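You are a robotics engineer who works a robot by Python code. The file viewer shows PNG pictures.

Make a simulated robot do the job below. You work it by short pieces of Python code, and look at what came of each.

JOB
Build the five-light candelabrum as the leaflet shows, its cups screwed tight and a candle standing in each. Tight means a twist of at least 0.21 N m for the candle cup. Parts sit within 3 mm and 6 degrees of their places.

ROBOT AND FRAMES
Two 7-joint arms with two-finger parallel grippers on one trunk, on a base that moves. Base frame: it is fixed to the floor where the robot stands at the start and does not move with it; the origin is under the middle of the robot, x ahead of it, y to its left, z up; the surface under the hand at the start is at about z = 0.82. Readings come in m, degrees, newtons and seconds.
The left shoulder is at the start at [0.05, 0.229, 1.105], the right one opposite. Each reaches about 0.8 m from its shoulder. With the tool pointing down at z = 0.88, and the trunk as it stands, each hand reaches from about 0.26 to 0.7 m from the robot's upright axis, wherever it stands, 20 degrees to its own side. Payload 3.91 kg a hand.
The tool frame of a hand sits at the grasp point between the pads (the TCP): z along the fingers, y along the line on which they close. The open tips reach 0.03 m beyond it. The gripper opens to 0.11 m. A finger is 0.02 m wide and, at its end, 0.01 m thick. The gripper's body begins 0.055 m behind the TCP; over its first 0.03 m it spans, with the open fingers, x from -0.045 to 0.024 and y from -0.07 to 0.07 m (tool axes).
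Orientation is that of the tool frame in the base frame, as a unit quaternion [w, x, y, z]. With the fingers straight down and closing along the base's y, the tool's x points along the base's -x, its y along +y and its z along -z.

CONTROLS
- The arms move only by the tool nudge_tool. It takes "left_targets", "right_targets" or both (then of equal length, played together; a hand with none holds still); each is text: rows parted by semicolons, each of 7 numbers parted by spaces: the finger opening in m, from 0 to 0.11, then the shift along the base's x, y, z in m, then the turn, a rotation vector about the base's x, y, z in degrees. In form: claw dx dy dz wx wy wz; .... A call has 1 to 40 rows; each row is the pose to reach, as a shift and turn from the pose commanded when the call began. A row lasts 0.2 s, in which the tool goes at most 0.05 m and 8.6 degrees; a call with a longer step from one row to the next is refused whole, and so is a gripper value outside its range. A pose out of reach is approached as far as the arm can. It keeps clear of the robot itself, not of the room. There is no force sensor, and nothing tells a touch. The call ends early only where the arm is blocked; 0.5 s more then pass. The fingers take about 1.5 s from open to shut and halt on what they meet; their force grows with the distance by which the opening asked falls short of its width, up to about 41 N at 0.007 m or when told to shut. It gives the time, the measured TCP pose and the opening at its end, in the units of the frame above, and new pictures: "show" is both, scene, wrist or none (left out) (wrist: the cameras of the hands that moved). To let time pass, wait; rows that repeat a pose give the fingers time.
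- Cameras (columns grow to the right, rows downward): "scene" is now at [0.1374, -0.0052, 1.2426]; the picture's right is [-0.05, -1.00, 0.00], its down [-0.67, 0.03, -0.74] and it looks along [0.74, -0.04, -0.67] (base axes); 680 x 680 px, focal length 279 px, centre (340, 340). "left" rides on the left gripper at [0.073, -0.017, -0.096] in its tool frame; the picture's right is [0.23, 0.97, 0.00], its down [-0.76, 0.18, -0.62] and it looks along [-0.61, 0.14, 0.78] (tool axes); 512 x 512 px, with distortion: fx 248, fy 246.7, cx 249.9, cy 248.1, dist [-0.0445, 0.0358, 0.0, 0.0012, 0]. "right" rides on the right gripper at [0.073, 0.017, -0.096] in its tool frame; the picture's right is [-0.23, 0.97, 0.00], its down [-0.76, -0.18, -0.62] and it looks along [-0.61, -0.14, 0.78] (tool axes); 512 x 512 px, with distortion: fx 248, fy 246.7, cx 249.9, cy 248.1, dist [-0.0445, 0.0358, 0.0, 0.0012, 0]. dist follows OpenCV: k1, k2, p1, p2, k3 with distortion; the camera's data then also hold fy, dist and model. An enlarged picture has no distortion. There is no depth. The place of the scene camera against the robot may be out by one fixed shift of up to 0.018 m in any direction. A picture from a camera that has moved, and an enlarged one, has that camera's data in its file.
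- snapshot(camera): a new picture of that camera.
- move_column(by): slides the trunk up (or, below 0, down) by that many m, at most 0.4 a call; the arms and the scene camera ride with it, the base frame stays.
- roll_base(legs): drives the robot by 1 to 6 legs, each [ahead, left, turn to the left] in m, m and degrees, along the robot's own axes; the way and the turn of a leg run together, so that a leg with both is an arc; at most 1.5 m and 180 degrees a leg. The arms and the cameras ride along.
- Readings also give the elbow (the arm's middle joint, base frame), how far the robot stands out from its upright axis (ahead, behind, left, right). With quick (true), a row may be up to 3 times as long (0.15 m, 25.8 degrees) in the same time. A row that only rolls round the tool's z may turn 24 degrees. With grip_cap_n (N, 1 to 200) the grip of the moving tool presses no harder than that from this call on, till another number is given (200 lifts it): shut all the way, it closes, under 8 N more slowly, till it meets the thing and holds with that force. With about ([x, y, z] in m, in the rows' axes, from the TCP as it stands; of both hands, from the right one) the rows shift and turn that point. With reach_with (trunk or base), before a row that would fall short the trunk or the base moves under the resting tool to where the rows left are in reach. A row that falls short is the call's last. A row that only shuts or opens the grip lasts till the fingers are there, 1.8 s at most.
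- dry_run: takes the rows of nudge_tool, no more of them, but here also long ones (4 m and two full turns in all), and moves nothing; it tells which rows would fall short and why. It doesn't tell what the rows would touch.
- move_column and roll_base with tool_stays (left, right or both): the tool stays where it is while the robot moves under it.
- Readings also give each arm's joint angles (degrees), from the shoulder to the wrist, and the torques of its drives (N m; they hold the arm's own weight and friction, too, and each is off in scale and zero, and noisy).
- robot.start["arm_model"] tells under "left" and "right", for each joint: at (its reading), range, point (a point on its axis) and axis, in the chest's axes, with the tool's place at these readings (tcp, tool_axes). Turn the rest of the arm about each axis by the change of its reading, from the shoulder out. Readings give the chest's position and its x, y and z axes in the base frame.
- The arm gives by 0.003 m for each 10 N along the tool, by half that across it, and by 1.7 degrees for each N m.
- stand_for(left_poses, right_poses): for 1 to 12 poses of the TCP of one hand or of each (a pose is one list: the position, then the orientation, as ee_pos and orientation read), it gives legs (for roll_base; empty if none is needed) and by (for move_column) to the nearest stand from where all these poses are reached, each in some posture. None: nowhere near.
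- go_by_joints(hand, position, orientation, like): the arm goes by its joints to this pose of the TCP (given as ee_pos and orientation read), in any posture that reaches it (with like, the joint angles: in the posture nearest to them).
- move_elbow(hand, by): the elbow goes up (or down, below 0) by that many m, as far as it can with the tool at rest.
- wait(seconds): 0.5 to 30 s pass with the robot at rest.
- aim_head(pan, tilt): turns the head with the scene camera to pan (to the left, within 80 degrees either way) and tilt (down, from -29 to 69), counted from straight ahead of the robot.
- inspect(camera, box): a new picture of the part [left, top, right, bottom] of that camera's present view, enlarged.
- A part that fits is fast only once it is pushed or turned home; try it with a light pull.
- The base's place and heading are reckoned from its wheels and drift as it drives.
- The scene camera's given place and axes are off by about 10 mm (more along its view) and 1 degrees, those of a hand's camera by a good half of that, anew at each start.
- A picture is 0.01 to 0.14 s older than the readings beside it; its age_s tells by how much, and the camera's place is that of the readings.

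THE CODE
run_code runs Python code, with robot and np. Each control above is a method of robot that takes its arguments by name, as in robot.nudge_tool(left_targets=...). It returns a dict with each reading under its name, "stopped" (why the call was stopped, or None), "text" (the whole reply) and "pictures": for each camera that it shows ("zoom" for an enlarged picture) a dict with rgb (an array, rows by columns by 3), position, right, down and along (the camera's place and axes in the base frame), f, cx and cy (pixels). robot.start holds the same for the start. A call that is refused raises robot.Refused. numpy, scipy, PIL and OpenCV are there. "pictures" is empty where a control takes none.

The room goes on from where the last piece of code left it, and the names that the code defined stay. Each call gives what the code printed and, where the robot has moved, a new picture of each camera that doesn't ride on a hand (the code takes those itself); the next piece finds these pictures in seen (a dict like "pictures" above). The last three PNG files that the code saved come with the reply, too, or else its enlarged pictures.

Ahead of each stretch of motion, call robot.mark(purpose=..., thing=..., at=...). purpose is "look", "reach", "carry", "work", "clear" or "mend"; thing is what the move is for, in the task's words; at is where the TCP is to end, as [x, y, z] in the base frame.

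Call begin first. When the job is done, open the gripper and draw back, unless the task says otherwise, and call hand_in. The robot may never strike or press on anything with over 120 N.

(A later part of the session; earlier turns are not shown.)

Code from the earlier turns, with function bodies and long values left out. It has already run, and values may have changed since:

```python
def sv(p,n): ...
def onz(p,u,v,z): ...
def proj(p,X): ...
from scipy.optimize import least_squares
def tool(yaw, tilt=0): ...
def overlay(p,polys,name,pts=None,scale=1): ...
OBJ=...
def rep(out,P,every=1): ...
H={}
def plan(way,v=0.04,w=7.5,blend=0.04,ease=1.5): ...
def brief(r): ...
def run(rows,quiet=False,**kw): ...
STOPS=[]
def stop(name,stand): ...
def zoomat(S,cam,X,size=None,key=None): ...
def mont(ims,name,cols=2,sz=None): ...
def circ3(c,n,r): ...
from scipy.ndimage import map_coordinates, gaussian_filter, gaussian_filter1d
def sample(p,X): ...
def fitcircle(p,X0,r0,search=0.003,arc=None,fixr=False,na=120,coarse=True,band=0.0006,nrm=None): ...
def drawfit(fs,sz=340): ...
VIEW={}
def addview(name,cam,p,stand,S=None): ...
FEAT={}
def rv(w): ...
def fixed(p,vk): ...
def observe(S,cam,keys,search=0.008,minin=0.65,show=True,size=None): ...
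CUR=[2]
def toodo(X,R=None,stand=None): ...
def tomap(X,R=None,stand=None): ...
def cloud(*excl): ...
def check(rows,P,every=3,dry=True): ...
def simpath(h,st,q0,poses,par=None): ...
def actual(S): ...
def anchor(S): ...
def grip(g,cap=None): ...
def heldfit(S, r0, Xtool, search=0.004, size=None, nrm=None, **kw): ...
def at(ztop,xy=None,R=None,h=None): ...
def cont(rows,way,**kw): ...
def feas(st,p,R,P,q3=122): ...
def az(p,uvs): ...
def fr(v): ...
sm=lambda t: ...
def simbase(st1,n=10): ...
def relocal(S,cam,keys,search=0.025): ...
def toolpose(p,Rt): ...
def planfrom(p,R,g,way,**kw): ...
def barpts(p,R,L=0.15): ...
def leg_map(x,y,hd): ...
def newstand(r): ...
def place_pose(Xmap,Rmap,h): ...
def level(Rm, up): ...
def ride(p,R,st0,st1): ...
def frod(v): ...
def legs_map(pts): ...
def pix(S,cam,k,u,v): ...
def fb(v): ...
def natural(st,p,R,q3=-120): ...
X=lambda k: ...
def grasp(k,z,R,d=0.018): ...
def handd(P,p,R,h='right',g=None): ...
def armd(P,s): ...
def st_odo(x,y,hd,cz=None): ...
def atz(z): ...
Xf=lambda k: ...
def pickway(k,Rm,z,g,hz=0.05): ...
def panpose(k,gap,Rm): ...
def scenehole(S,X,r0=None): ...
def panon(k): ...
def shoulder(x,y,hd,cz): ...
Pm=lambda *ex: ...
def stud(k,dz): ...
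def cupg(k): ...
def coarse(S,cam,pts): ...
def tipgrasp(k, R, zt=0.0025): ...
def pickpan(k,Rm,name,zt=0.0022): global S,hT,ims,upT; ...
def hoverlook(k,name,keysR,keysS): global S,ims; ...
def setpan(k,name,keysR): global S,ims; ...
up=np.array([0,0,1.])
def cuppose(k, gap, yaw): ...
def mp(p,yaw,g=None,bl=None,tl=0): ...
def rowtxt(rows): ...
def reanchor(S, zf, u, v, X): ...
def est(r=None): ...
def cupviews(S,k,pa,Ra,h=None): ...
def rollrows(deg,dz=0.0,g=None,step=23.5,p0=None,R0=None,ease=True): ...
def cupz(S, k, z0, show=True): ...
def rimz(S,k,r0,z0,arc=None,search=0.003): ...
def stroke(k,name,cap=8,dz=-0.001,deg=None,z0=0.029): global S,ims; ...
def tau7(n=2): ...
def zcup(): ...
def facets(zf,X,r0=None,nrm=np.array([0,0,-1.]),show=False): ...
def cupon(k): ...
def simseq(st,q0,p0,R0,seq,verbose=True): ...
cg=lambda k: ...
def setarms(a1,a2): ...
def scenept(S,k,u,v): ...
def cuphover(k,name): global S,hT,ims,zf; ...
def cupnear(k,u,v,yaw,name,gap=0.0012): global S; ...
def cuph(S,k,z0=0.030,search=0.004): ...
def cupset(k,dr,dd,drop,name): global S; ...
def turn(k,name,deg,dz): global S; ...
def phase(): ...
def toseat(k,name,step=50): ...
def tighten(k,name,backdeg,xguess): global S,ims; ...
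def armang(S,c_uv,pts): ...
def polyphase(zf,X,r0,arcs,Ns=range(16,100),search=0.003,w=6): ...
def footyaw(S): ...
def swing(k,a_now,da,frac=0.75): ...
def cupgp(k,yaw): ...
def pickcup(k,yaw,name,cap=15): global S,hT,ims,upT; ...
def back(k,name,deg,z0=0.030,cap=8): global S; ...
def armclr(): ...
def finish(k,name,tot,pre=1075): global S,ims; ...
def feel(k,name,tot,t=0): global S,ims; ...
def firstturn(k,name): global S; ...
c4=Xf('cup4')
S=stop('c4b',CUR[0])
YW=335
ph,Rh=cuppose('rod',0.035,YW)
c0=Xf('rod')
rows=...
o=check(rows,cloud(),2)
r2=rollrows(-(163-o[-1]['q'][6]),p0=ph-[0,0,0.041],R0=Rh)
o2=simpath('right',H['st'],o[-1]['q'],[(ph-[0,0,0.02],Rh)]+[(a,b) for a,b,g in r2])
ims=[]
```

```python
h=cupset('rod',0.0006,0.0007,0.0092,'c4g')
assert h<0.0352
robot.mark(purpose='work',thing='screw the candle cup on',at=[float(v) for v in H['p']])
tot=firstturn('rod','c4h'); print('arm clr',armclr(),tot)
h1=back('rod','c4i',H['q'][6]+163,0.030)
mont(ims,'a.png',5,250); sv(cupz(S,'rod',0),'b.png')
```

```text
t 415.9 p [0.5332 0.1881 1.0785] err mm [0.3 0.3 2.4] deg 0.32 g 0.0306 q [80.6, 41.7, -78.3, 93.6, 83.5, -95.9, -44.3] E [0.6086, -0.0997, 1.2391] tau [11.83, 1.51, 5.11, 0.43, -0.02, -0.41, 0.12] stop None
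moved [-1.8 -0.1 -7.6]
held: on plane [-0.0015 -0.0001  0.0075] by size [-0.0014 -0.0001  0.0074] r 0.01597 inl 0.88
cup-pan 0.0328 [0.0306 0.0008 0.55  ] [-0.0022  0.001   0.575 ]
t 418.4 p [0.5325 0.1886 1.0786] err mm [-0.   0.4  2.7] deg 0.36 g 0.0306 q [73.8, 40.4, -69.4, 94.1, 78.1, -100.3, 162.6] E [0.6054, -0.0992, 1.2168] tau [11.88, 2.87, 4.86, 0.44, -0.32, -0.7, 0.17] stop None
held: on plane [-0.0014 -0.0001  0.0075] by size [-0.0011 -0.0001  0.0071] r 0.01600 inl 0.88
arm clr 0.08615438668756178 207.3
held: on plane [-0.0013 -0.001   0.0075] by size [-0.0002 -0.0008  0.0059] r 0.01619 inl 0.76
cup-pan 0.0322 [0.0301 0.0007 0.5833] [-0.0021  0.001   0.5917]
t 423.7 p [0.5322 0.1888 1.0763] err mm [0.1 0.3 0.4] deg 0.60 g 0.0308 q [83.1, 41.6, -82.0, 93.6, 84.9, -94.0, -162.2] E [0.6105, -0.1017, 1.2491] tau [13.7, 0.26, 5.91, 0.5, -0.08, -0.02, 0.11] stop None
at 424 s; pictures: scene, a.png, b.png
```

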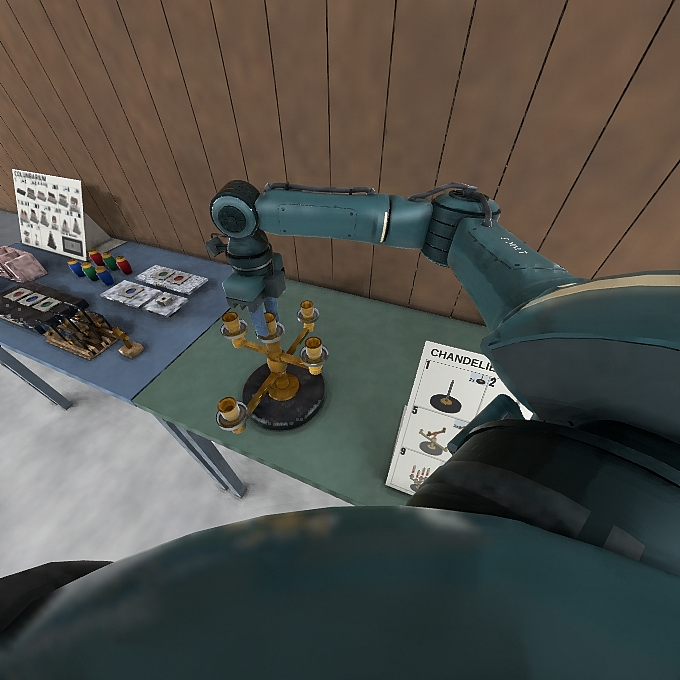

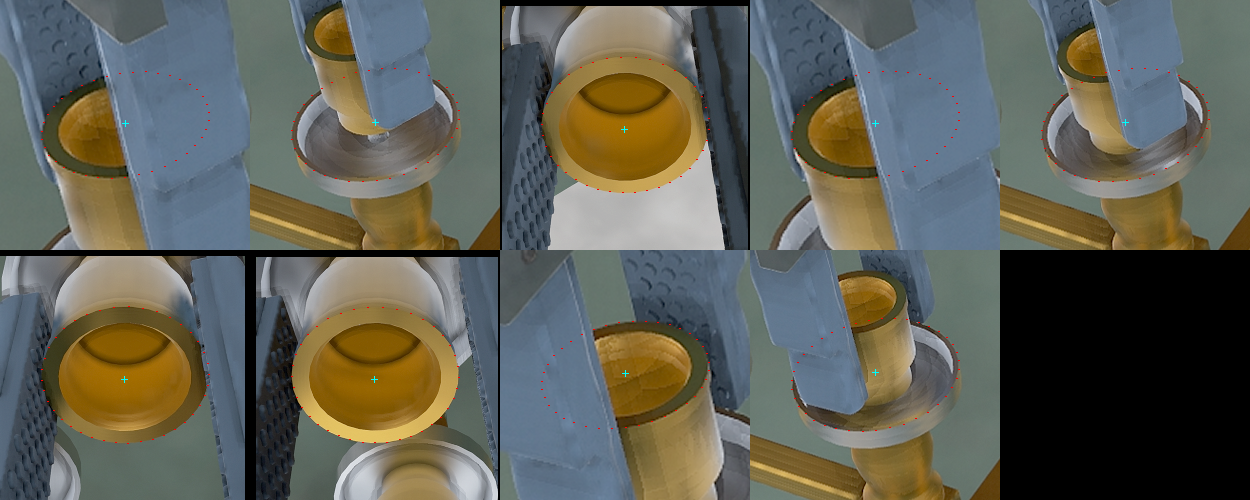

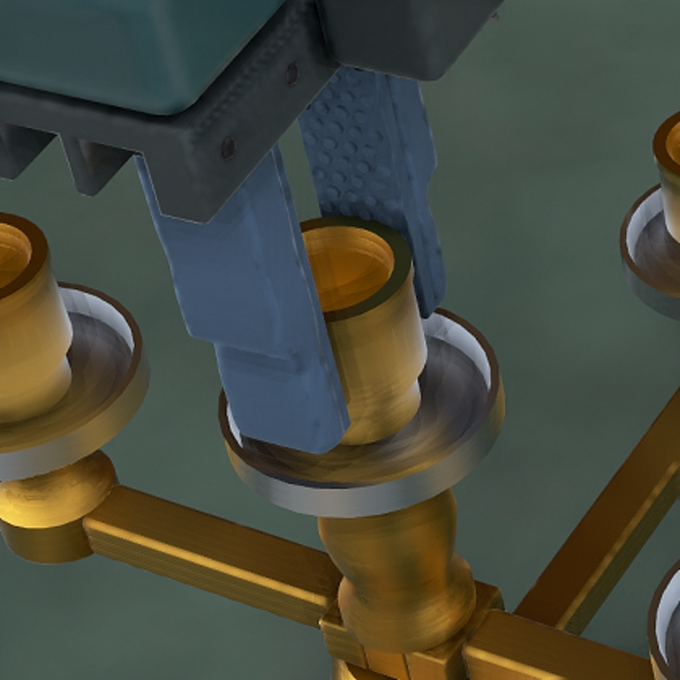

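```python
ims=[]
d=163-H['q'][6]; tot+=d; turn('rod','c4j',d,-0.0009)
h2=back('rod','c4k',H['q'][6]+163,0.029)
d=163-H['q'][6]; tot+=d; r=turn('rod','c4l',d,-0.0009); print(tot)
h3=back('rod','c4m',324 if r['right_opening']<0.0301 else 306,0.028)
d=1080-tot; tot+=d; r=turn('rod','c4n',d,-0.0006)
def cupxy(S,k):
    vs=(S['name'],'scene')
    if vs not in VIEW: addview(S['name'],'scene',S['scene'],S['stand'],S)
    c=Xf(k)+[0,0,0.0285]; zs=fixed(zoomat({'scene':fixed(S['scene'],vs),'z':{}},'scene',c,size=113),vs)
    f=fitcircle(zs,c,0.016,search=0.008,fixr=True); ims.append(drawfit(f,250)); return f['c'],f['inl']
def angles(S):
    C={k:cupxy(S,k) for k in ('n1','f1','n2','f2')}; out=[]
    for a,b in (('n1','f1'),('f2','n2')):
        d=C[b][0]-C[a][0]; out.append((np.degrees(np.arctan2(d[1],d[0]))+45)%90-45)
    print('arm angles',np.round(out,2),'inl',[round(C[k][1],2) for k in C]); return out,C
cuph(S,'rod',0.028); angles(S); mont(ims,'a.png',5,250)
```

```text
t 427.1 p [0.5323 0.19   1.0763] err mm [0.2 1.5 1.3] deg 0.20 g 0.0308 q [74.0, 40.1, -69.5, 93.8, 78.1, -100.7, 162.1] E [0.6058, -0.0996, 1.2133] tau [13.74, 0.75, 6.0, 0.89, -0.29, -0.02, 0.12] stop None
held: on plane [-0.0026 -0.0004  0.0075] by size [-0.0013 -0.0001  0.0056] r 0.01623 inl 0.83
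held: on plane [-0.0013 -0.0006  0.0075] by size [-0.0003 -0.0004  0.0061] r 0.01616 inl 0.79
cup-pan 0.0312 [0.0291 0.0005 0.7583] [-0.0021  0.0009  0.5833]
t 432.6 p [0.5333 0.1888 1.0765] err mm [1.4 0.1 1.5] deg 0.22 g 0.031 q [82.0, 41.6, -81.4, 93.6, 84.1, -93.8, -162.1] E [0.6097, -0.0973, 1.2482] tau [13.73, 0.63, 5.84, 0.42, -0.1, -0.02, 0.05] stop None
t 436.0 p [0.5322 0.1893 1.0751] err mm [0.3 0.6 1. ] deg 0.20 g 0.031 q [73.7, 40.2, -69.7, 93.8, 78.0, -100.2, 162.2] E [0.6044, -0.0991, 1.2167] tau [12.87, 0.8, 5.73, 1.5, 0.05, 0.11, 0.12] stop None
held: on plane [-0.0021 -0.0003  0.0075] by size [-0.001  -0.0001  0.006 ] r 0.01617 inl 0.84
857.6
held: on plane [-0.0019 -0.0004  0.0075] by size [-0.0005 -0.0001  0.0054] r 0.01625 inl 0.80
cup-pan 0.0304 [0.0281 0.0005 0.7667] [-0.0023  0.0007  0.5667]
t 440.9 p [0.5326 0.1891 1.075 ] err mm [0.7 0.4 0.9] deg 0.45 g 0.0299 q [81.9, 41.6, -81.3, 93.6, 84.0, -94.0, -143.1] E [0.6137, -0.1022, 1.2476] tau [13.1, 0.43, 6.04, 0.32, -0.05, 0.02, 0.03] stop None
t 443.7 p [0.5321 0.1878 1.074 ] err mm [ 0.2 -0.9  0.5] deg 0.17 g 0.0296 q [76.5, 41.0, -73.9, 93.8, 80.3, -97.7, 79.1] E [0.6064, -0.1016, 1.2269] tau [13.39, -0.57, 6.47, 0.97, -0.04, 0.49, 0.23] stop None
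held: on plane [-0.0017 -0.0004  0.0075] by size [-0.0006 -0.0001  0.006 ] r 0.01618 inl 0.76
cup-pan 0.0297 [0.0274 0.0006 0.775 ] [-0.0023  0.0009  0.7083]
arm angles [-0.31 -0.66] inl [1.0, 0.97, 1.0, 1.0]
at 444 s; pictures: scene, a.png
```

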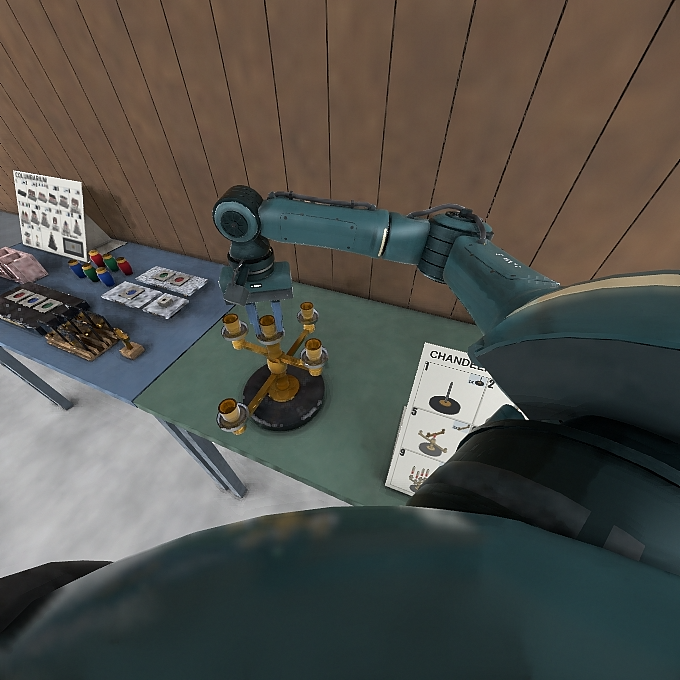

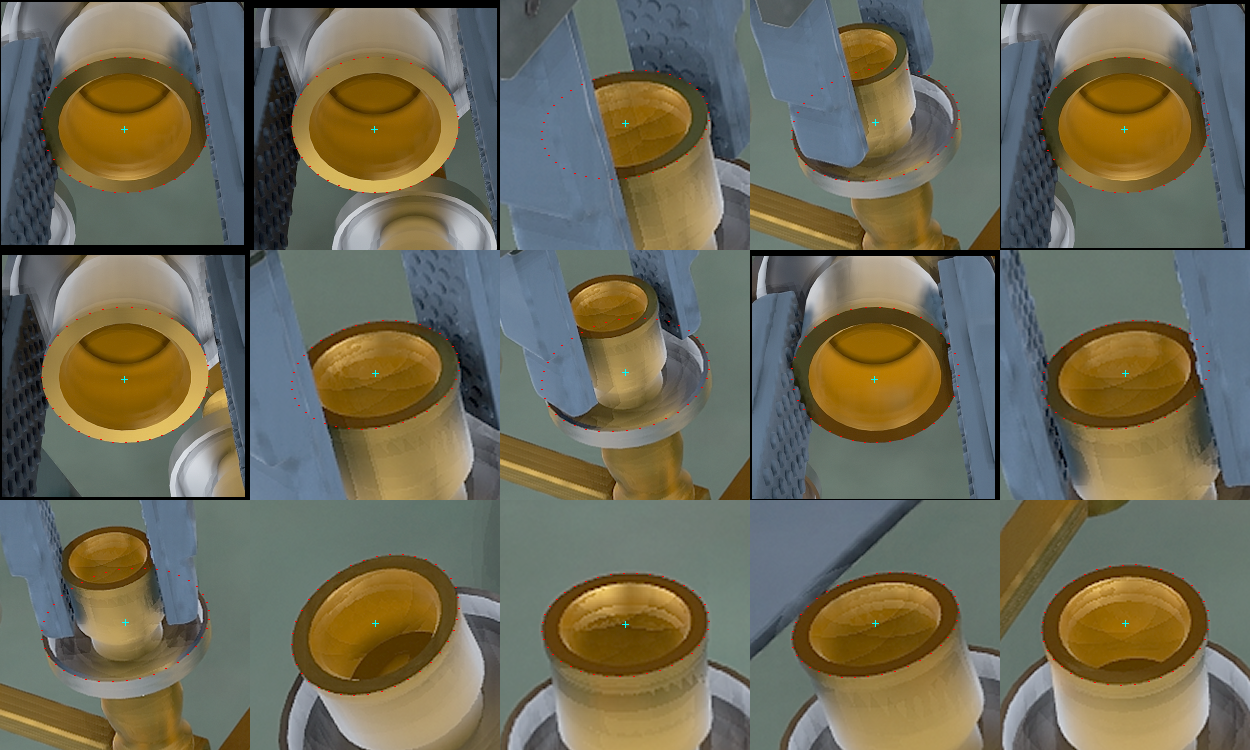

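```python
for i in range(7):
    q0=H['q'][6]; r=run(rollrows(-5,step=5,ease=False),quiet=True,grip_cap_n=30); tot+=5; t=r['right_joint torques'][6]
    print('total %.0f dq %.1f tau %.2f g %.4f phase %.2f'%(tot,H['q'][6]-q0,t,r['right_opening'],phase()),end=' ')
    S=stop('c4t%d'%i,CUR[0]); ims=[]; a,C=angles(S)
    if t>0.42 or min(a)<-3: break
cuph(S,'rod',0.028); brief(H['r']); mont(ims,'a.png',6,250)
```

```text
total 1085 dq 4.8 tau 0.25 g 0.0291 phase -4.57 arm angles [-0.32 -0.66] inl [1.0, 0.97, 1.0, 1.0]
total 1090 dq 4.7 tau 0.26 g 0.0291 phase -4.60 arm angles [-0.32 -0.67] inl [1.0, 0.97, 1.0, 1.0]
total 1095 dq 4.9 tau 0.30 g 0.0291 phase -4.67 arm angles [-0.33 -0.67] inl [1.0, 0.96, 0.97, 1.0]
total 1100 dq 4.7 tau 0.35 g 0.0291 phase -4.66 arm angles [-0.32 -0.67] inl [1.0, 0.96, 0.99, 1.0]
total 1105 dq 4.9 tau 0.36 g 0.0291 phase -4.42 arm angles [-0.33 -0.65] inl [1.0, 0.97, 0.99, 1.0]
total 1110 dq 4.8 tau 0.40 g 0.0291 phase -4.51 arm angles [-0.33 -0.68] inl [1.0, 0.97, 1.0, 1.0]
total 1115 dq 5.2 tau 0.49 g 0.0291 phase -4.73 arm angles [-0.33 -0.68] inl [0.99, 0.97, 0.98, 1.0]
cup-pan 0.0297 [0.0274 0.0007 0.6083] [-0.0023  0.001   0.5417]
t 447.6 p [0.5321 0.1879 1.0739] err mm [ 0.2 -0.8  0.4] deg 0.76 g 0.0291 q [74.6, 40.6, -71.2, 93.9, 78.8, -99.2, 113.1] E [0.6039, -0.0986, 1.2206] tau [13.1, 0.25, 6.02, 0.99, 0.0, 0.08, 0.49] stop None
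at 448 s; pictures: scene, a.png
```

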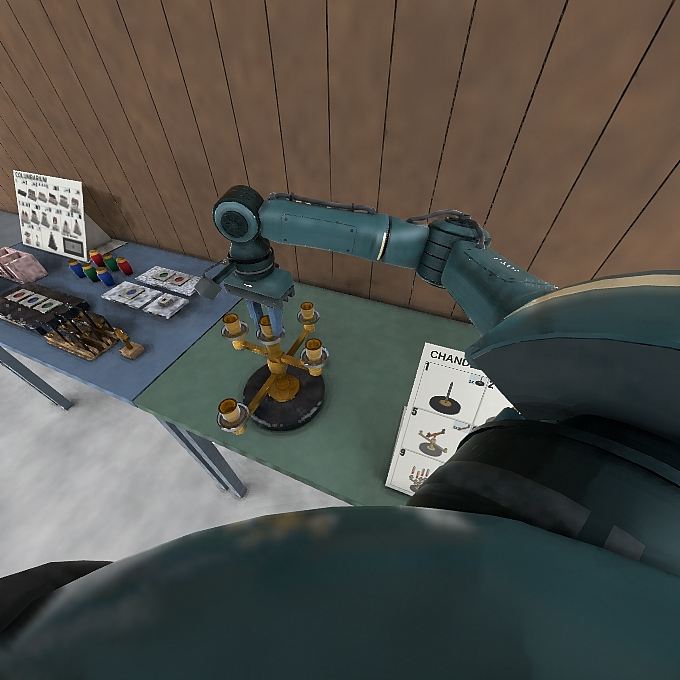

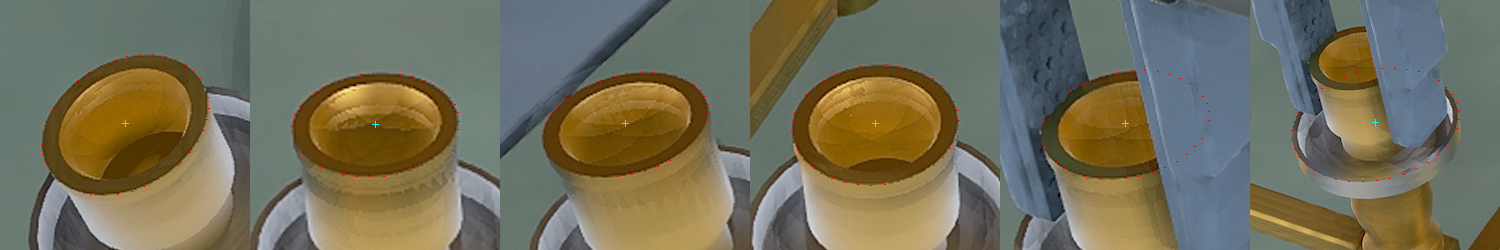

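```python
cupon('rod'); setarms(-0.33,-0.68)
S1=[s for s in STOPS if s['name']=='sb1'][0]
z=robot.inspect(camera='scene',box=[380,420,470,510])['pictures']['zoom']; sv(z,'a.png')
import glob,os; print(sorted(glob.glob('*.png'))[:5],len(glob.glob('*.png')), os.getcwd())
pm,Ra=tomap(H['p'],H['R']); y0=np.degrees(np.arctan2(Ra[1,0],Ra[0,0]))%360; print(pm,y0)
for k in range(1,6): print(Xf('cand%d'%k))
c=Xf('cand1'); Rm=tool(235,0); p,R=toodo(np.r_[c[:2],0.938],Rm)
rows=planfrom(H['p'],H['R'],0.046,[mp(pm+[0,0,0.055],y0,0.046,0.022),mp([0.68,0.03,1.11],205,0.044,0.1),mp([c[0],c[1]+0.01,1.06],232,None,0.03),(p+[0,0,0.075],R,0.044)],v=0.045,w=8,ease=2)
print(len(rows)); o=check(cont(rows,[(p,)]),cloud('cand1','cup_rod','pan_rod','rod','spBon'),2)
```

```text
['a.png', 'b.png', 'c.png'] 3 /workdir/runs/start0
[0.5279 0.2081 1.0735] 176.70000000000013
[ 0.775  -0.2673  0.9728]
[ 0.7765 -0.3289  0.9729]
[ 0.7763 -0.3885  0.9729]
[ 0.7765 -0.4486  0.9728]
[ 0.776  -0.5082  0.9728]
16
0 [0.532 0.189 1.085] [76, 41, -72, 94, 80, -100, 114] E [ 0.61 -0.1   1.23] sw 103 arm 0.096 hand 0.047 err 0.000
2 [0.559 0.155 1.125] [81, 48, -72, 98, 86, -102, 106] E [ 0.62 -0.13  1.25] sw 102 arm 0.119 hand 0.055 err 0.000
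4 [0.614 0.084 1.118] [80, 63, -73, 103, 88, -99, 86] E [ 0.63 -0.21  1.26] sw 98 arm 0.126 hand 0.071 err 0.000
6 [0.663 0.01  1.109] [79, 77, -74, 105, 89, -96, 65] E [ 0.62 -0.29  1.27] sw 95 arm 0.133 hand 0.116 err 0.000
8 [ 0.698 -0.071  1.097] [77, 90, -76, 106, 90, -91, 43] E [ 0.59 -0.35  1.28] sw 90 arm 0.143 hand 0.110 err 0.000
10 [ 0.722 -0.156  1.082] [75, 102, -79, 104, 92, -85, 22] E [ 0.55 -0.4   1.3 ] sw 85 arm 0.157 hand 0.111 err 0.000
12 [ 0.747 -0.241  1.068] [74, 111, -84, 98, 94, -80, -1] E [ 0.52 -0.44  1.31] sw 79 arm 0.170 hand 0.099 err 0.000
14 [ 0.759 -0.294  1.024] [74, 113, -93, 91, 96, -71, -17] E [ 0.51 -0.44  1.31] sw 72 arm 0.154 hand 0.037 err 0.000
16 [ 0.759 -0.296  1.004] [73, 112, -97, 90, 96, -68, -18] E [ 0.52 -0.44  1.31] sw 69 arm 0.145 hand 0.029 err 0.000
18 [ 0.759 -0.296  0.947] [73, 107, -106, 86, 98, -58, -18] E [ 0.54 -0.42  1.3 ] sw 61 arm 0.121 hand 0.027 err 0.000
19 [ 0.759 -0.296  0.938] [72, 106, -108, 85, 99, -56, -19] E [ 0.54 -0.42  1.29] sw 59 arm 0.118 hand 0.025 err 0.000
min arm 0.096 (row 0) hand 0.025 (row 19)
every row is in reach
at 448 s; pictures: scene, a.png
```

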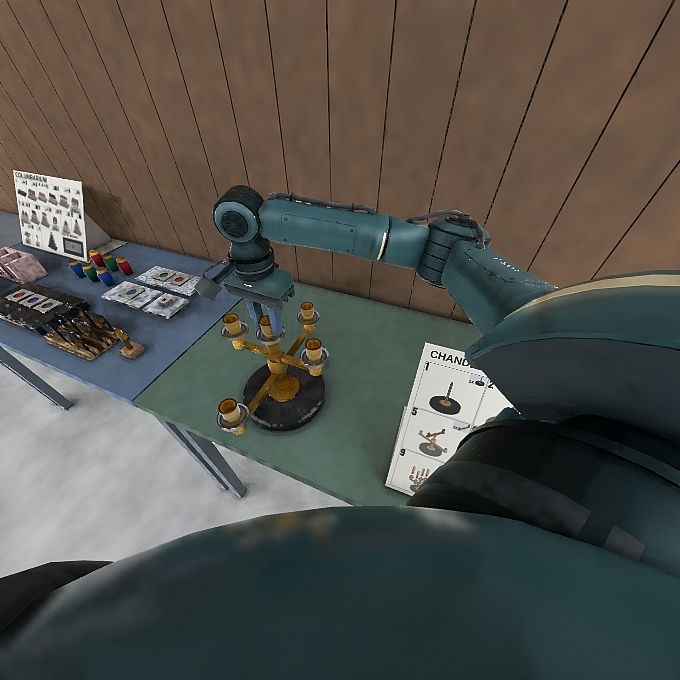

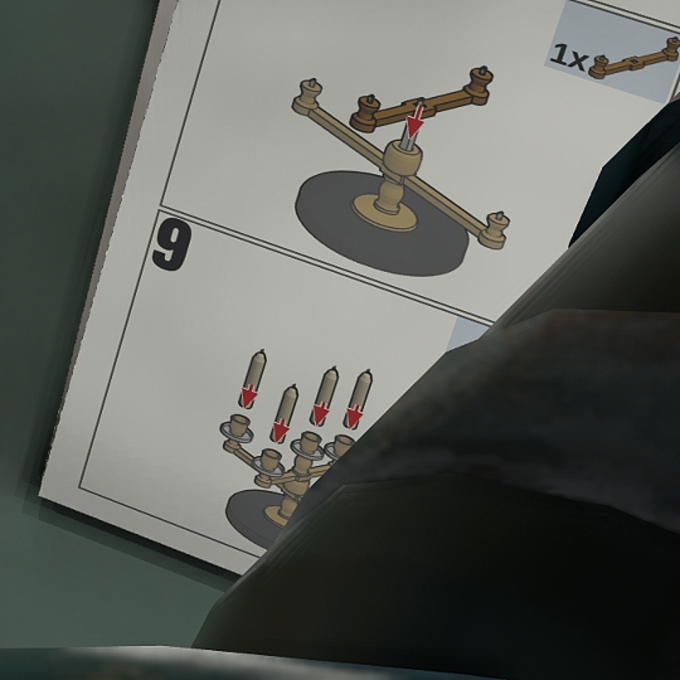

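```python
print(len(rows)); 
for r in rows: print(r[0] if np.ndim(r[0]) else r)
```

```text
16
[0.5319 0.1887 1.0847]
[0.5332 0.1871 1.1178]
[0.5586 0.1546 1.1251]
[0.5862 0.1195 1.1216]
[0.6138 0.0843 1.118 ]
[0.6399 0.0482 1.1141]
[0.6628 0.01   1.1092]
[ 0.6821 -0.03    1.1035]
[ 0.6977 -0.0715  1.0969]
[ 0.7102 -0.1139  1.0897]
[ 0.7224 -0.1564  1.0824]
[ 0.7345 -0.1989  1.0751]
[ 0.7466 -0.2414  1.0678]
[ 0.7577 -0.2819  1.0542]
[ 0.7592 -0.2942  1.0239]
[ 0.7591 -0.2965  1.013 ]
at 448 s; pictures: none, as the robot has not moved
```

```python
robot.mark(purpose='clear',thing='centre candle cup',at=[float(x) for x in rows[1][0]])
grip(0.046,200)
robot.mark(purpose='reach',thing='first candle',at=[float(x) for x in p])
run(rows)
S=stop('c1h',CUR[0]); sv(S['right'],'a.png'); print(H['q'],armclr())
print({k:(FEAT[k]['X'],FEAT[k].get('r')) for k in FEAT if 'cand' in k or 'wick' in k})
```

```text
t 448.1 p [0.5309 0.1898 1.0743] err mm [-1.   1.1  0.8] deg 0.20 g 0.0462 q [74.6, 40.4, -71.2, 93.7, 78.8, -99.2, 113.6] E [0.6038, -0.1004, 1.2212] tau [13.87, 0.17, 5.81, 0.63, -0.08, -0.06, 0.13] stop None
t 451.7 p [ 0.7605 -0.2979  1.0144] err mm [ 1.4 -1.4  1.4] deg 0.57 g 0.0441 q [67.4, 112.1, -91.5, 90.1, 99.5, -67.9, -19.1] E [0.518, -0.4398, 1.314] tau [-0.25, 6.11, 5.3, -1.23, -0.11, 0.03, 0.08] stop None
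[ 67.4 112.1 -91.5  90.1  99.5 -67.9 -19.1] 0.15286951297018042
{'cand1': (array([ 0.775 , -0.2673,  0.9728]), None), 'cand2': (array([ 0.7765, -0.3289,  0.9729]), None), 'cand3': (array([ 0.7763, -0.3885,  0.9729]), None), 'cand4': (array([ 0.7765, -0.4486,  0.9728]), None), 'cand5': (array([ 0.776 , -0.5082,  0.9728]), None)}
at 452 s; pictures: scene, a.png
```

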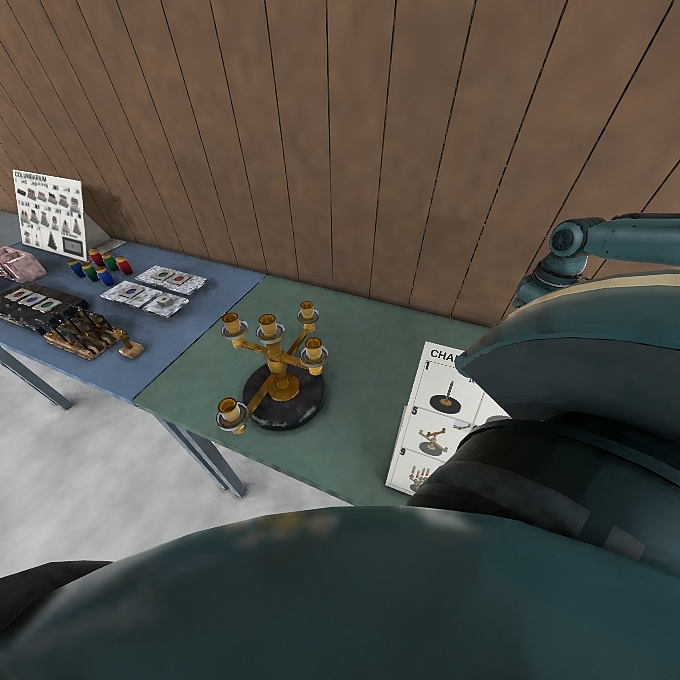

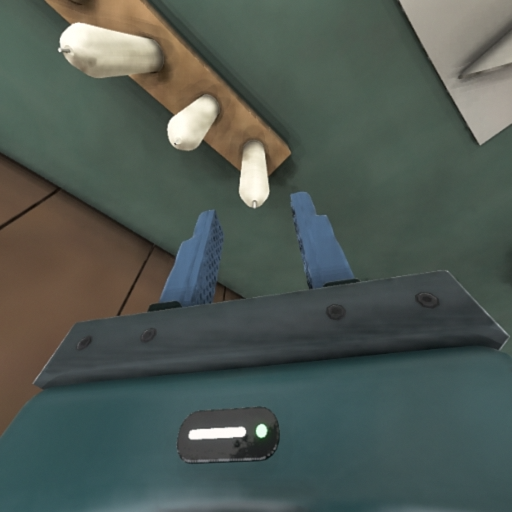

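```python
ims=[]
Z=observe(S,'right',['cand1','cand2','cand3'])
mont(ims,'a.png',3,250)
vk=(S['name'],'right'); full=fixed(S['right'],vk)
z=zoomat({'right':full,'z':{}},'right',Xf('cand1')-[0,0,0.06],size=110); zf=fixed(z,vk)
c=Xf('cand1')
overlay(zf,[circ3(np.r_[c[:2],zz],up,0.011) for zz in (0.845,0.90,0.95)]+[c],'b.png')
print(actual(S))
```

```text
(array([ 0.7758, -0.2686,  1.0135]), array([[-0.5739, -0.8189, -0.009 ],
       [-0.8189,  0.5739,  0.0049],
       [ 0.0012,  0.0102, -0.9999]]))
at 452 s; pictures: a.png, b.png
```

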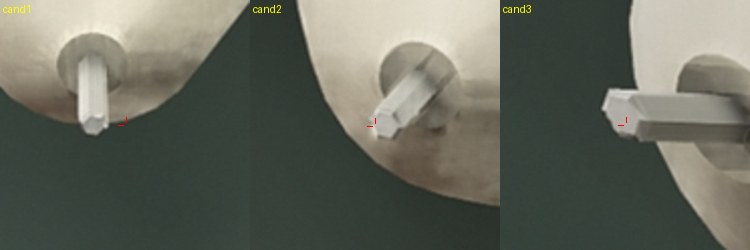

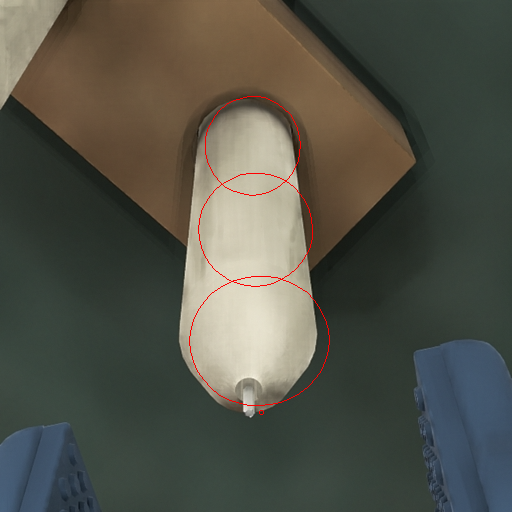

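```python
def uvof(S,cam,k,u,v):
    lt=S['lt'][cam,k]; return lt[0]+(u%250)*124/250,lt[1]+(v%250)*124/250
for k,(u,v) in dict(cand1=(94,123),cand2=(386,125),cand3=(622,112)).items():
    X=onz(Z[k],*uvof(S,'right',k,u,v),0.9728); print(k,X.round(4),((X-Xf(k))*1000).round(1))
# silhouette of the body: fit axis (x,y,tilt) and radius
def cylfit(zs,c0,d0,r0,s_rng,search=0.003,n=14,fixr=False,show=True):
    # zs: list of corrected pictures; axis c0+s*d0; returns edge planes
    out=[]
    for zf in zs:
        o=np.array(zf['position']); px=None
        for s in np.linspace(*s_rng,n):
            C=c0+s*d0; v=C-o; vp=v-d0*(v@d0); D=np.linalg.norm(vp); e=np.cross(d0,vp)/D
            px=np.linalg.norm(v)/zf['f']
            for sg in (-1,1):
                a=r0/D; T=C+r0*(sg*e*np.sqrt(1-a*a)-vp/D*a); nn=(T-C)/r0
                uv=proj(zf,T)
                if not(3<uv[0]<zf['rgb'].shape[1]-3 and 3<uv[1]<zf['rgb'].shape[0]-3): continue
                ds=np.arange(-search,search,px/3); ls=np.linspace(-2,2,5)*px
                I=sample(zf,T+ds[None,:,None]*nn+ls[:,None,None]*d0).mean(0)
                g=-gaussian_filter1d(I.mean(-1),2.5,order=1); k=g.argmax()
                E=T+ds[k]*nn; out.append((o,(E-o)/np.linalg.norm(E-o),sg,g[k],E,zf,nn,s))
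    return out
def cylsolve(ed,c0,d0,r0,fixr=False,pri=(0.02,0.1)):
    a=np.cross(d0,[0.3,1,0]);a/=np.linalg.norm(a);b=np.cross(d0,a)
    def un(x): 
        d=d0+x[2]*a+x[3]*b; return c0+x[0]*a+x[1]*b,d/np.linalg.norm(d),(r0 if fixr else r0+x[4])
    def f(x):
        c,d,r=un(x); out=[]
        for o,v,sg,w,E,zf,nn,s in ed:
            m=np.cross(d,v);m/=np.linalg.norm(m); m*=np.sign(m@nn); out.append(((o-c)@m-r)/0.0001)
        return np.r_[out,x[:2]/pri[0],x[2:4]/pri[1],x[4]/0.002]
    o=least_squares(f,np.zeros(5),loss='cauchy',x_scale=1e-3); return un(o.x)+(float((np.abs(o.fun[:len(ed)])<2).mean()),)
c0=np.r_[Xf('cand1')[:2],0.9]+[0.0005,0.0005,0]; d0=np.array([0,0,1.])
ed=cylfit([zf],c0,d0,0.0108,(-0.035,0.04))
print(cylsolve(ed,c0,d0,0.0108,pri=(0.002,0.01)))
overlay(zf,[e[4] for e in ed],'b.png');
```

```text
cand1 [ 0.7761 -0.2687  0.9728] [ 1.1 -1.4 -0. ]
cand2 [ 0.7761 -0.3286  0.9728] [-0.4  0.3 -0.1]
cand3 [ 0.776  -0.3888  0.9728] [-0.3 -0.3 -0.1]
(array([ 0.7769, -0.268 ,  0.9   ]), array([-0.0004,  0.    ,  1.    ]), np.float64(0.011109535974829375), 1.0)
at 452 s; pictures: b.png
```

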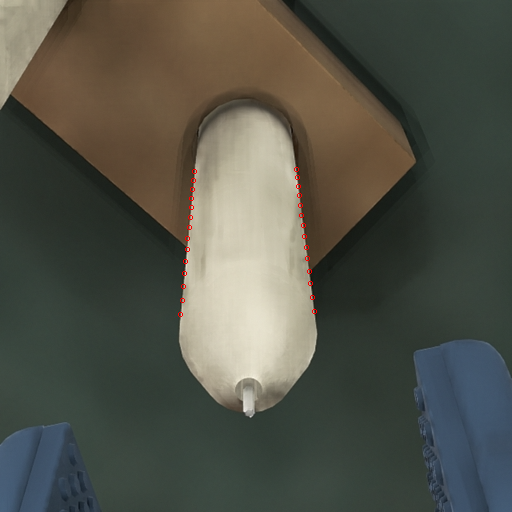

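```python
CX={1:np.array([0.7761,-0.2687]),2:np.array([0.7761,-0.3286]),3:np.array([0.776,-0.3888]),4:np.array([0.7762,-0.4487]),5:np.array([0.776,-0.5084])}
anchor(S)
ZG=0.938
w=mp(np.r_[CX[1],ZG],235,0.044)
robot.mark(purpose='reach',thing='first candle',at=[float(x) for x in w[0]])
rows=plan([mp(np.r_[CX[1],ZG+0.05],235,0.044,0.01),w],v=0.025)
run(rows)
grip(0.0,12)
S=stop('c1g',CUR[0]); sv(S['right'],'a.png')
```

```text
anchor shift mm [ 0.7 -1.4  0.5] deg 0.59
t 453.1 p [ 0.7604 -0.2966  0.9375] err mm [ 0.3  1.3 -0.5] deg 0.56 g 0.0441 q [64.8, 105.4, -102.3, 85.6, 101.1, -54.2, -19.6] E [0.5454, -0.4153, 1.2978] tau [0.81, 6.18, 4.78, -1.32, -0.06, 0.07, 0.11] stop None
t 455.3 p [ 0.7605 -0.2963  0.9388] err mm [0.4 1.6 0.8] deg 0.25 g 0.0214 q [64.8, 105.5, -102.1, 85.7, 101.0, -54.4, -19.2] E [0.5454, -0.4153, 1.2978] tau [1.27, 6.13, 4.57, -1.34, -0.05, -0.05, 0.06] stop None
at 455 s; pictures: scene, a.png
```

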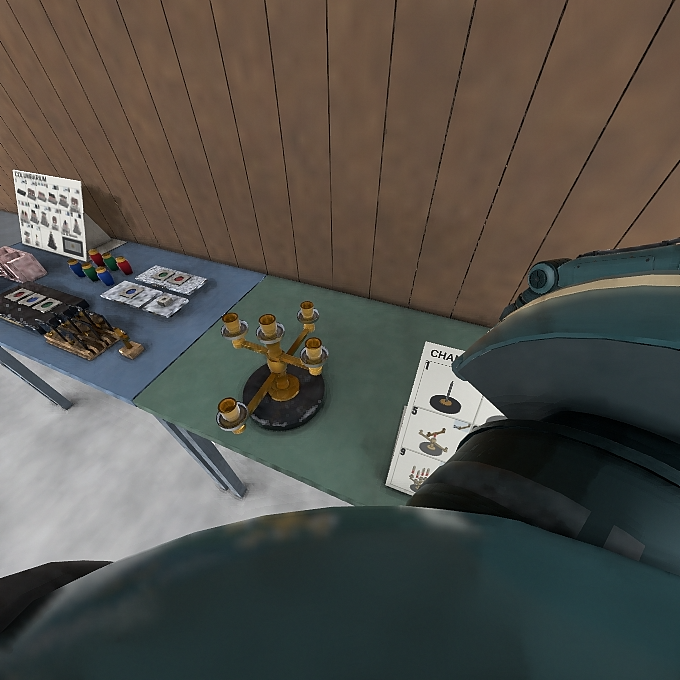

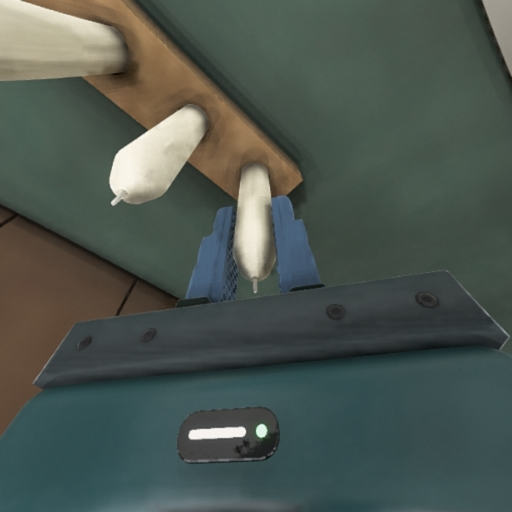

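```python
OBJ.pop('cand1',None)
print({k:(v.min(0).round(3).tolist(),v.max(0).round(3).tolist()) for k,v in OBJ.items() if k in('stack','gus','leaf','rack','cand2')})
from scipy.spatial import cKDTree
def candclr(rows,P,L=0.118,every=None):
    T=cKDTree(P); out=[]
    for p_,R_,g_ in rows:
        pts=p_+np.outer(np.linspace(-0.03,L,16),R_[:,2]); out.append(T.query(pts)[0].min()-0.011)
    print('candle clr',np.round(out,3).tolist()); return out
RIM={k:Xf(k)+[0,0,0.0275 if k=='rod' else 0.0285] for k in ('rod','n1','f1','n2','f2')}
print(RIM)
T=RIM['n2']
way=[mp(np.r_[CX[1],ZG+0.075],235,0.0,0.03),mp([0.75,-0.12,1.14],255,0.0,0.08),mp([0.65,0.19,1.19],295,0.0,0.08),mp(T+[0.0,0,0.15],305,0.0,0.015),mp(T+[0,0,0.128],305,0.0)]
rows=plan(way,v=0.04)
o=check(rows,cloud(),every=2); candclr(rows,cloud('rack'));
```

```text
{'leaf': ([0.42, -0.499, 0.82], [0.576, -0.078, 1.083]), 'cand2': ([0.765, -0.34, 0.82], [0.787, -0.318, 0.973]), 'stack': ([0.509, 0.188, 0.86], [0.549, 0.228, 0.963]), 'rack': ([0.755, -0.545, 0.845], [0.8, -0.235, 0.845]), 'gus': ([0.565, -0.415, 0.82], [0.602, -0.158, 1.06])}
{'rod': array([0.5287, 0.2081, 1.0687]), 'n1': array([0.3787, 0.209 , 0.9941]), 'f1': array([0.6787, 0.2073, 0.9937]), 'n2': array([0.5298, 0.3031, 1.0423]), 'f2': array([0.5276, 0.1131, 1.0421])}
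0 [ 0.76  -0.298  0.951] [65, 107, -100, 87, 101, -57, -19] E [ 0.54 -0.42  1.3 ] sw 58 arm 0.126 hand 0.030 err 0.000
2 [ 0.758 -0.284  1.024] [66, 112, -88, 92, 98, -70, -18] E [ 0.52 -0.44  1.32] sw 69 arm 0.158 hand 0.053 err 0.000
4 [ 0.75  -0.224  1.075] [68, 109, -77, 97, 96, -81, -16] E [ 0.53 -0.43  1.31] sw 79 arm 0.174 hand 0.130 err 0.000
6 [ 0.74  -0.161  1.122] [70, 102, -67, 99, 94, -92, -15] E [ 0.56 -0.4   1.3 ] sw 88 arm 0.160 hand 0.151 err 0.000
8 [ 0.724 -0.089  1.149] [72, 90, -61, 99, 92, -101, -13] E [ 0.59 -0.35  1.28] sw 97 arm 0.142 hand 0.154 err 0.000
10 [ 0.703 -0.013  1.162] [76, 77, -59, 97, 89, -107, -13] E [ 0.62 -0.29  1.26] sw 103 arm 0.129 hand 0.160 err 0.000
12 [0.682 0.062 1.174] [82, 64, -62, 91, 86, -110, -16] E [ 0.63 -0.22  1.26] sw 107 arm 0.127 hand 0.161 err 0.000
14 [0.657 0.137 1.185] [87, 51, -68, 82, 85, -110, -21] E [ 0.62 -0.14  1.27] sw 106 arm 0.136 hand 0.134 err 0.000
16 [0.615 0.203 1.19 ] [91, 39, -72, 74, 85, -108, -24] E [ 0.61 -0.08  1.29] sw 104 arm 0.147 hand 0.106 err 0.000
18 [0.56  0.261 1.192] [94, 27, -76, 67, 87, -106, -24] E [ 0.58 -0.03  1.3 ] sw 101 arm 0.163 hand 0.102 err 0.000
20 [0.538 0.284 1.17 ] [93, 23, -79, 64, 87, -102, -24] E [ 0.56 -0.01  1.3 ] sw 98 arm 0.166 hand 0.096 err 0.000
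min arm 0.126 (row 0) hand 0.030 (row 0)
every row is in reach
candle clr [0.038, 0.038, 0.052, 0.082, 0.112, 0.143, 0.167, 0.163, 0.154, 0.15, 0.156, 0.143, 0.111, 0.085, 0.071, 0.072, 0.055, 0.044, 0.024, 0.016, 0.007]
at 455 s; pictures: scene
```

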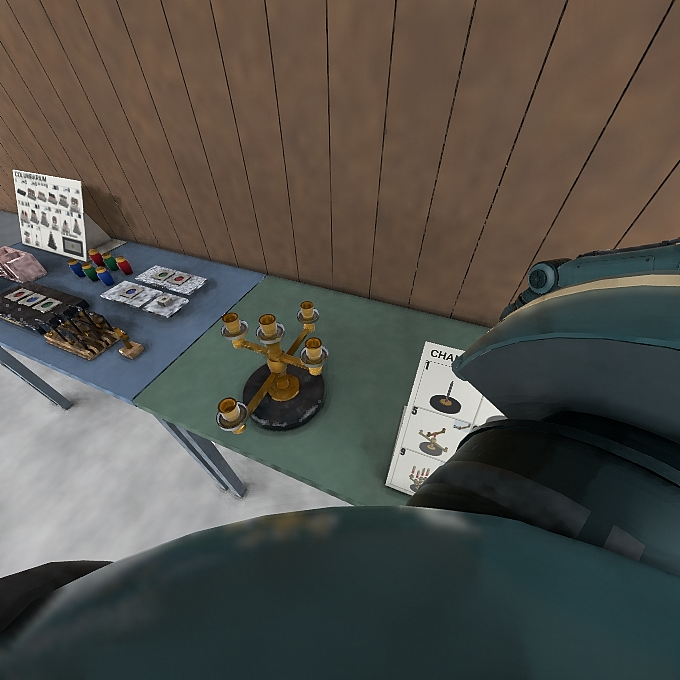

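```python
robot.mark(purpose='carry',thing='first candle to its cup',at=[float(x) for x in toodo(T+[0,0,0.09])])
run(rows)
S=stop('c1p',CUR[0]); sv(S['right'],'a.png'); print(armclr())
for cam in ('right','scene'): addview(S['name'],cam,S[cam],S['stand'],S)
def zz(S,cam,X,size):
    vk=(S['name'],cam)
    if vk not in VIEW: addview(S['name'],cam,S[cam],S['stand'],S)
    return fixed(zoomat({cam:fixed(S[cam],vk),'z':{}},cam,X,size=size),vk)
zh=zz(S,'right',T+[0,0,0.01],86); zs=zz(S,'scene',T+[0,0,0.03],113)
mont([overlay(zh,[circ3(T,up,0.016)],None),overlay(zs,[circ3(T,up,0.016)],None)],'b.png',2,680)
print(actual(S))
```

```text
t 459.9 p [0.5389 0.2849 1.1708] err mm [1.2 1.3 0.5] deg 0.27 g 0.0213 q [92.3, 22.3, -77.7, 63.3, 85.8, -102.6, -24.6] E [0.56, -0.0083, 1.2967] tau [16.36, 0.1, 5.2, 0.5, -0.05, 0.09, 0.07] stop None
0.1658915888490391
(array([0.5303, 0.305 , 1.1709]), array([[ 0.5761, -0.8174,  0.0014],
       [-0.8174, -0.5761,  0.0024],
       [-0.0012, -0.0026, -1.    ]]))
at 460 s; pictures: scene, a.png, b.png
```

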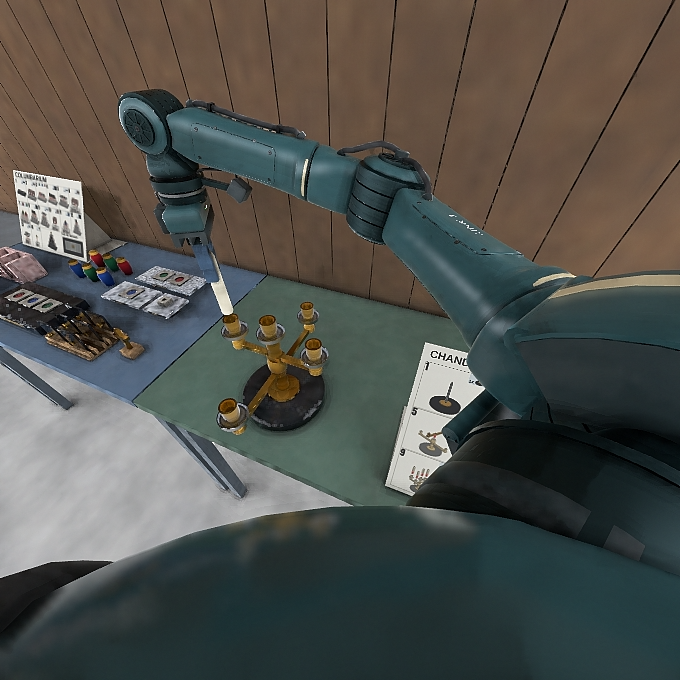

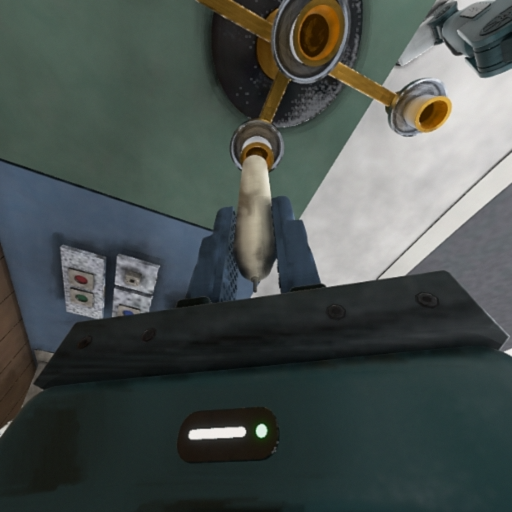

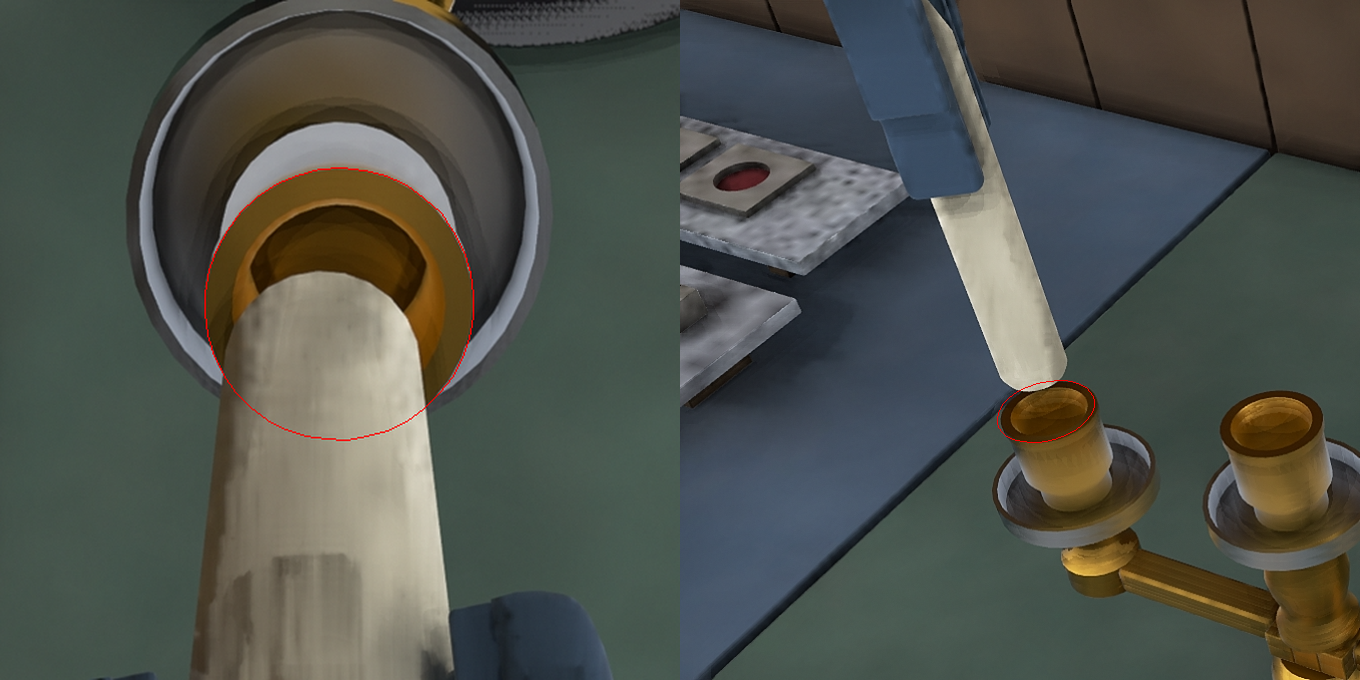

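```python
def camalign(zf,T,arc=None,search=0.003):
    f=fitcircle(zf,T,0.016,search=search,fixr=True,arc=arc); ims.append(drawfit(f,250))
    q=dict(zf); d=T-f['c']; q['position']=zf['position']+d; print(' rim shift',(d*1000).round(1),'inl %.2f'%f['inl']); return q,d
def candfit(S,T,L=0.112,size_s=113):
    pa,Ra=actual(S); vk=(S['name'],'right')
    zh=zz(S,'right',T+[0,0,0.025],86); zs=zz(S,'scene',T+[0,0,0.04],size_s)
    ah=np.degrees(np.arctan2(*(zh['position']-T)[[1,0]])); as_=np.degrees(np.arctan2(*(zs['position']-T)[[1,0]]))
    zh,dh=camalign(zh,T,arc=(ah-115,ah+115)); zs,ds=camalign(zs,T,arc=(as_-120,as_+120))
    pa=pa+dh
    c0=pa+Ra[:,2]*L; d0=-Ra[:,2]
    for sr in (0.003,0.001):
        ed=cylfit([zh],c0,d0,0.011,(0.006,0.055),search=sr)+cylfit([zs],c0,d0,0.011,(0.006,0.065),search=sr)
        c0,d0,r,inl=cylsolve(ed,c0,d0,0.011)
    print('axis at',c0.round(4),'dir',d0.round(4),'tilt deg %.2f'%np.degrees(np.arccos(d0[2])),'r %.4f inl %.2f'%(r,inl))
    return dict(c=c0,d=d0,r=r,zh=zh,zs=zs,ed=ed,pa=pa,Ra=Ra)
ims=[]; F=candfit(S,T)
def showc(F,extra=(),name='b.png'):
    o=[]
    for zf in (F['zh'],F['zs']):
        o.append(overlay(zf,[e[4] for e in F['ed'] if e[5] is zf]+[circ3(T,up,0.016)]+list(extra),None))
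    mont(o,name,2,680)
showc(F,[circ3(F['c'],F['d'],0.011)])
print('tool frame',F['Ra'].T@(F['c']-F['pa']),F['Ra'].T@F['d'],'offset to cup',(F['c']-T)*1000)
```

```text
rim shift [-0.1 -0.1  0. ] inl 0.81
 rim shift [-0.2  1.2  0. ] inl 0.97
axis at [0.53   0.3032 1.0589] dir [-0.0017 -0.0026  1.    ] tilt deg 0.18 r 0.0109 inl 0.75
tool frame [0.0014 0.0014 0.112 ] [-0.      0.0003 -1.    ] offset to cup [ 0.1807  0.0461 16.6003]
at 460 s; pictures: b.png
```

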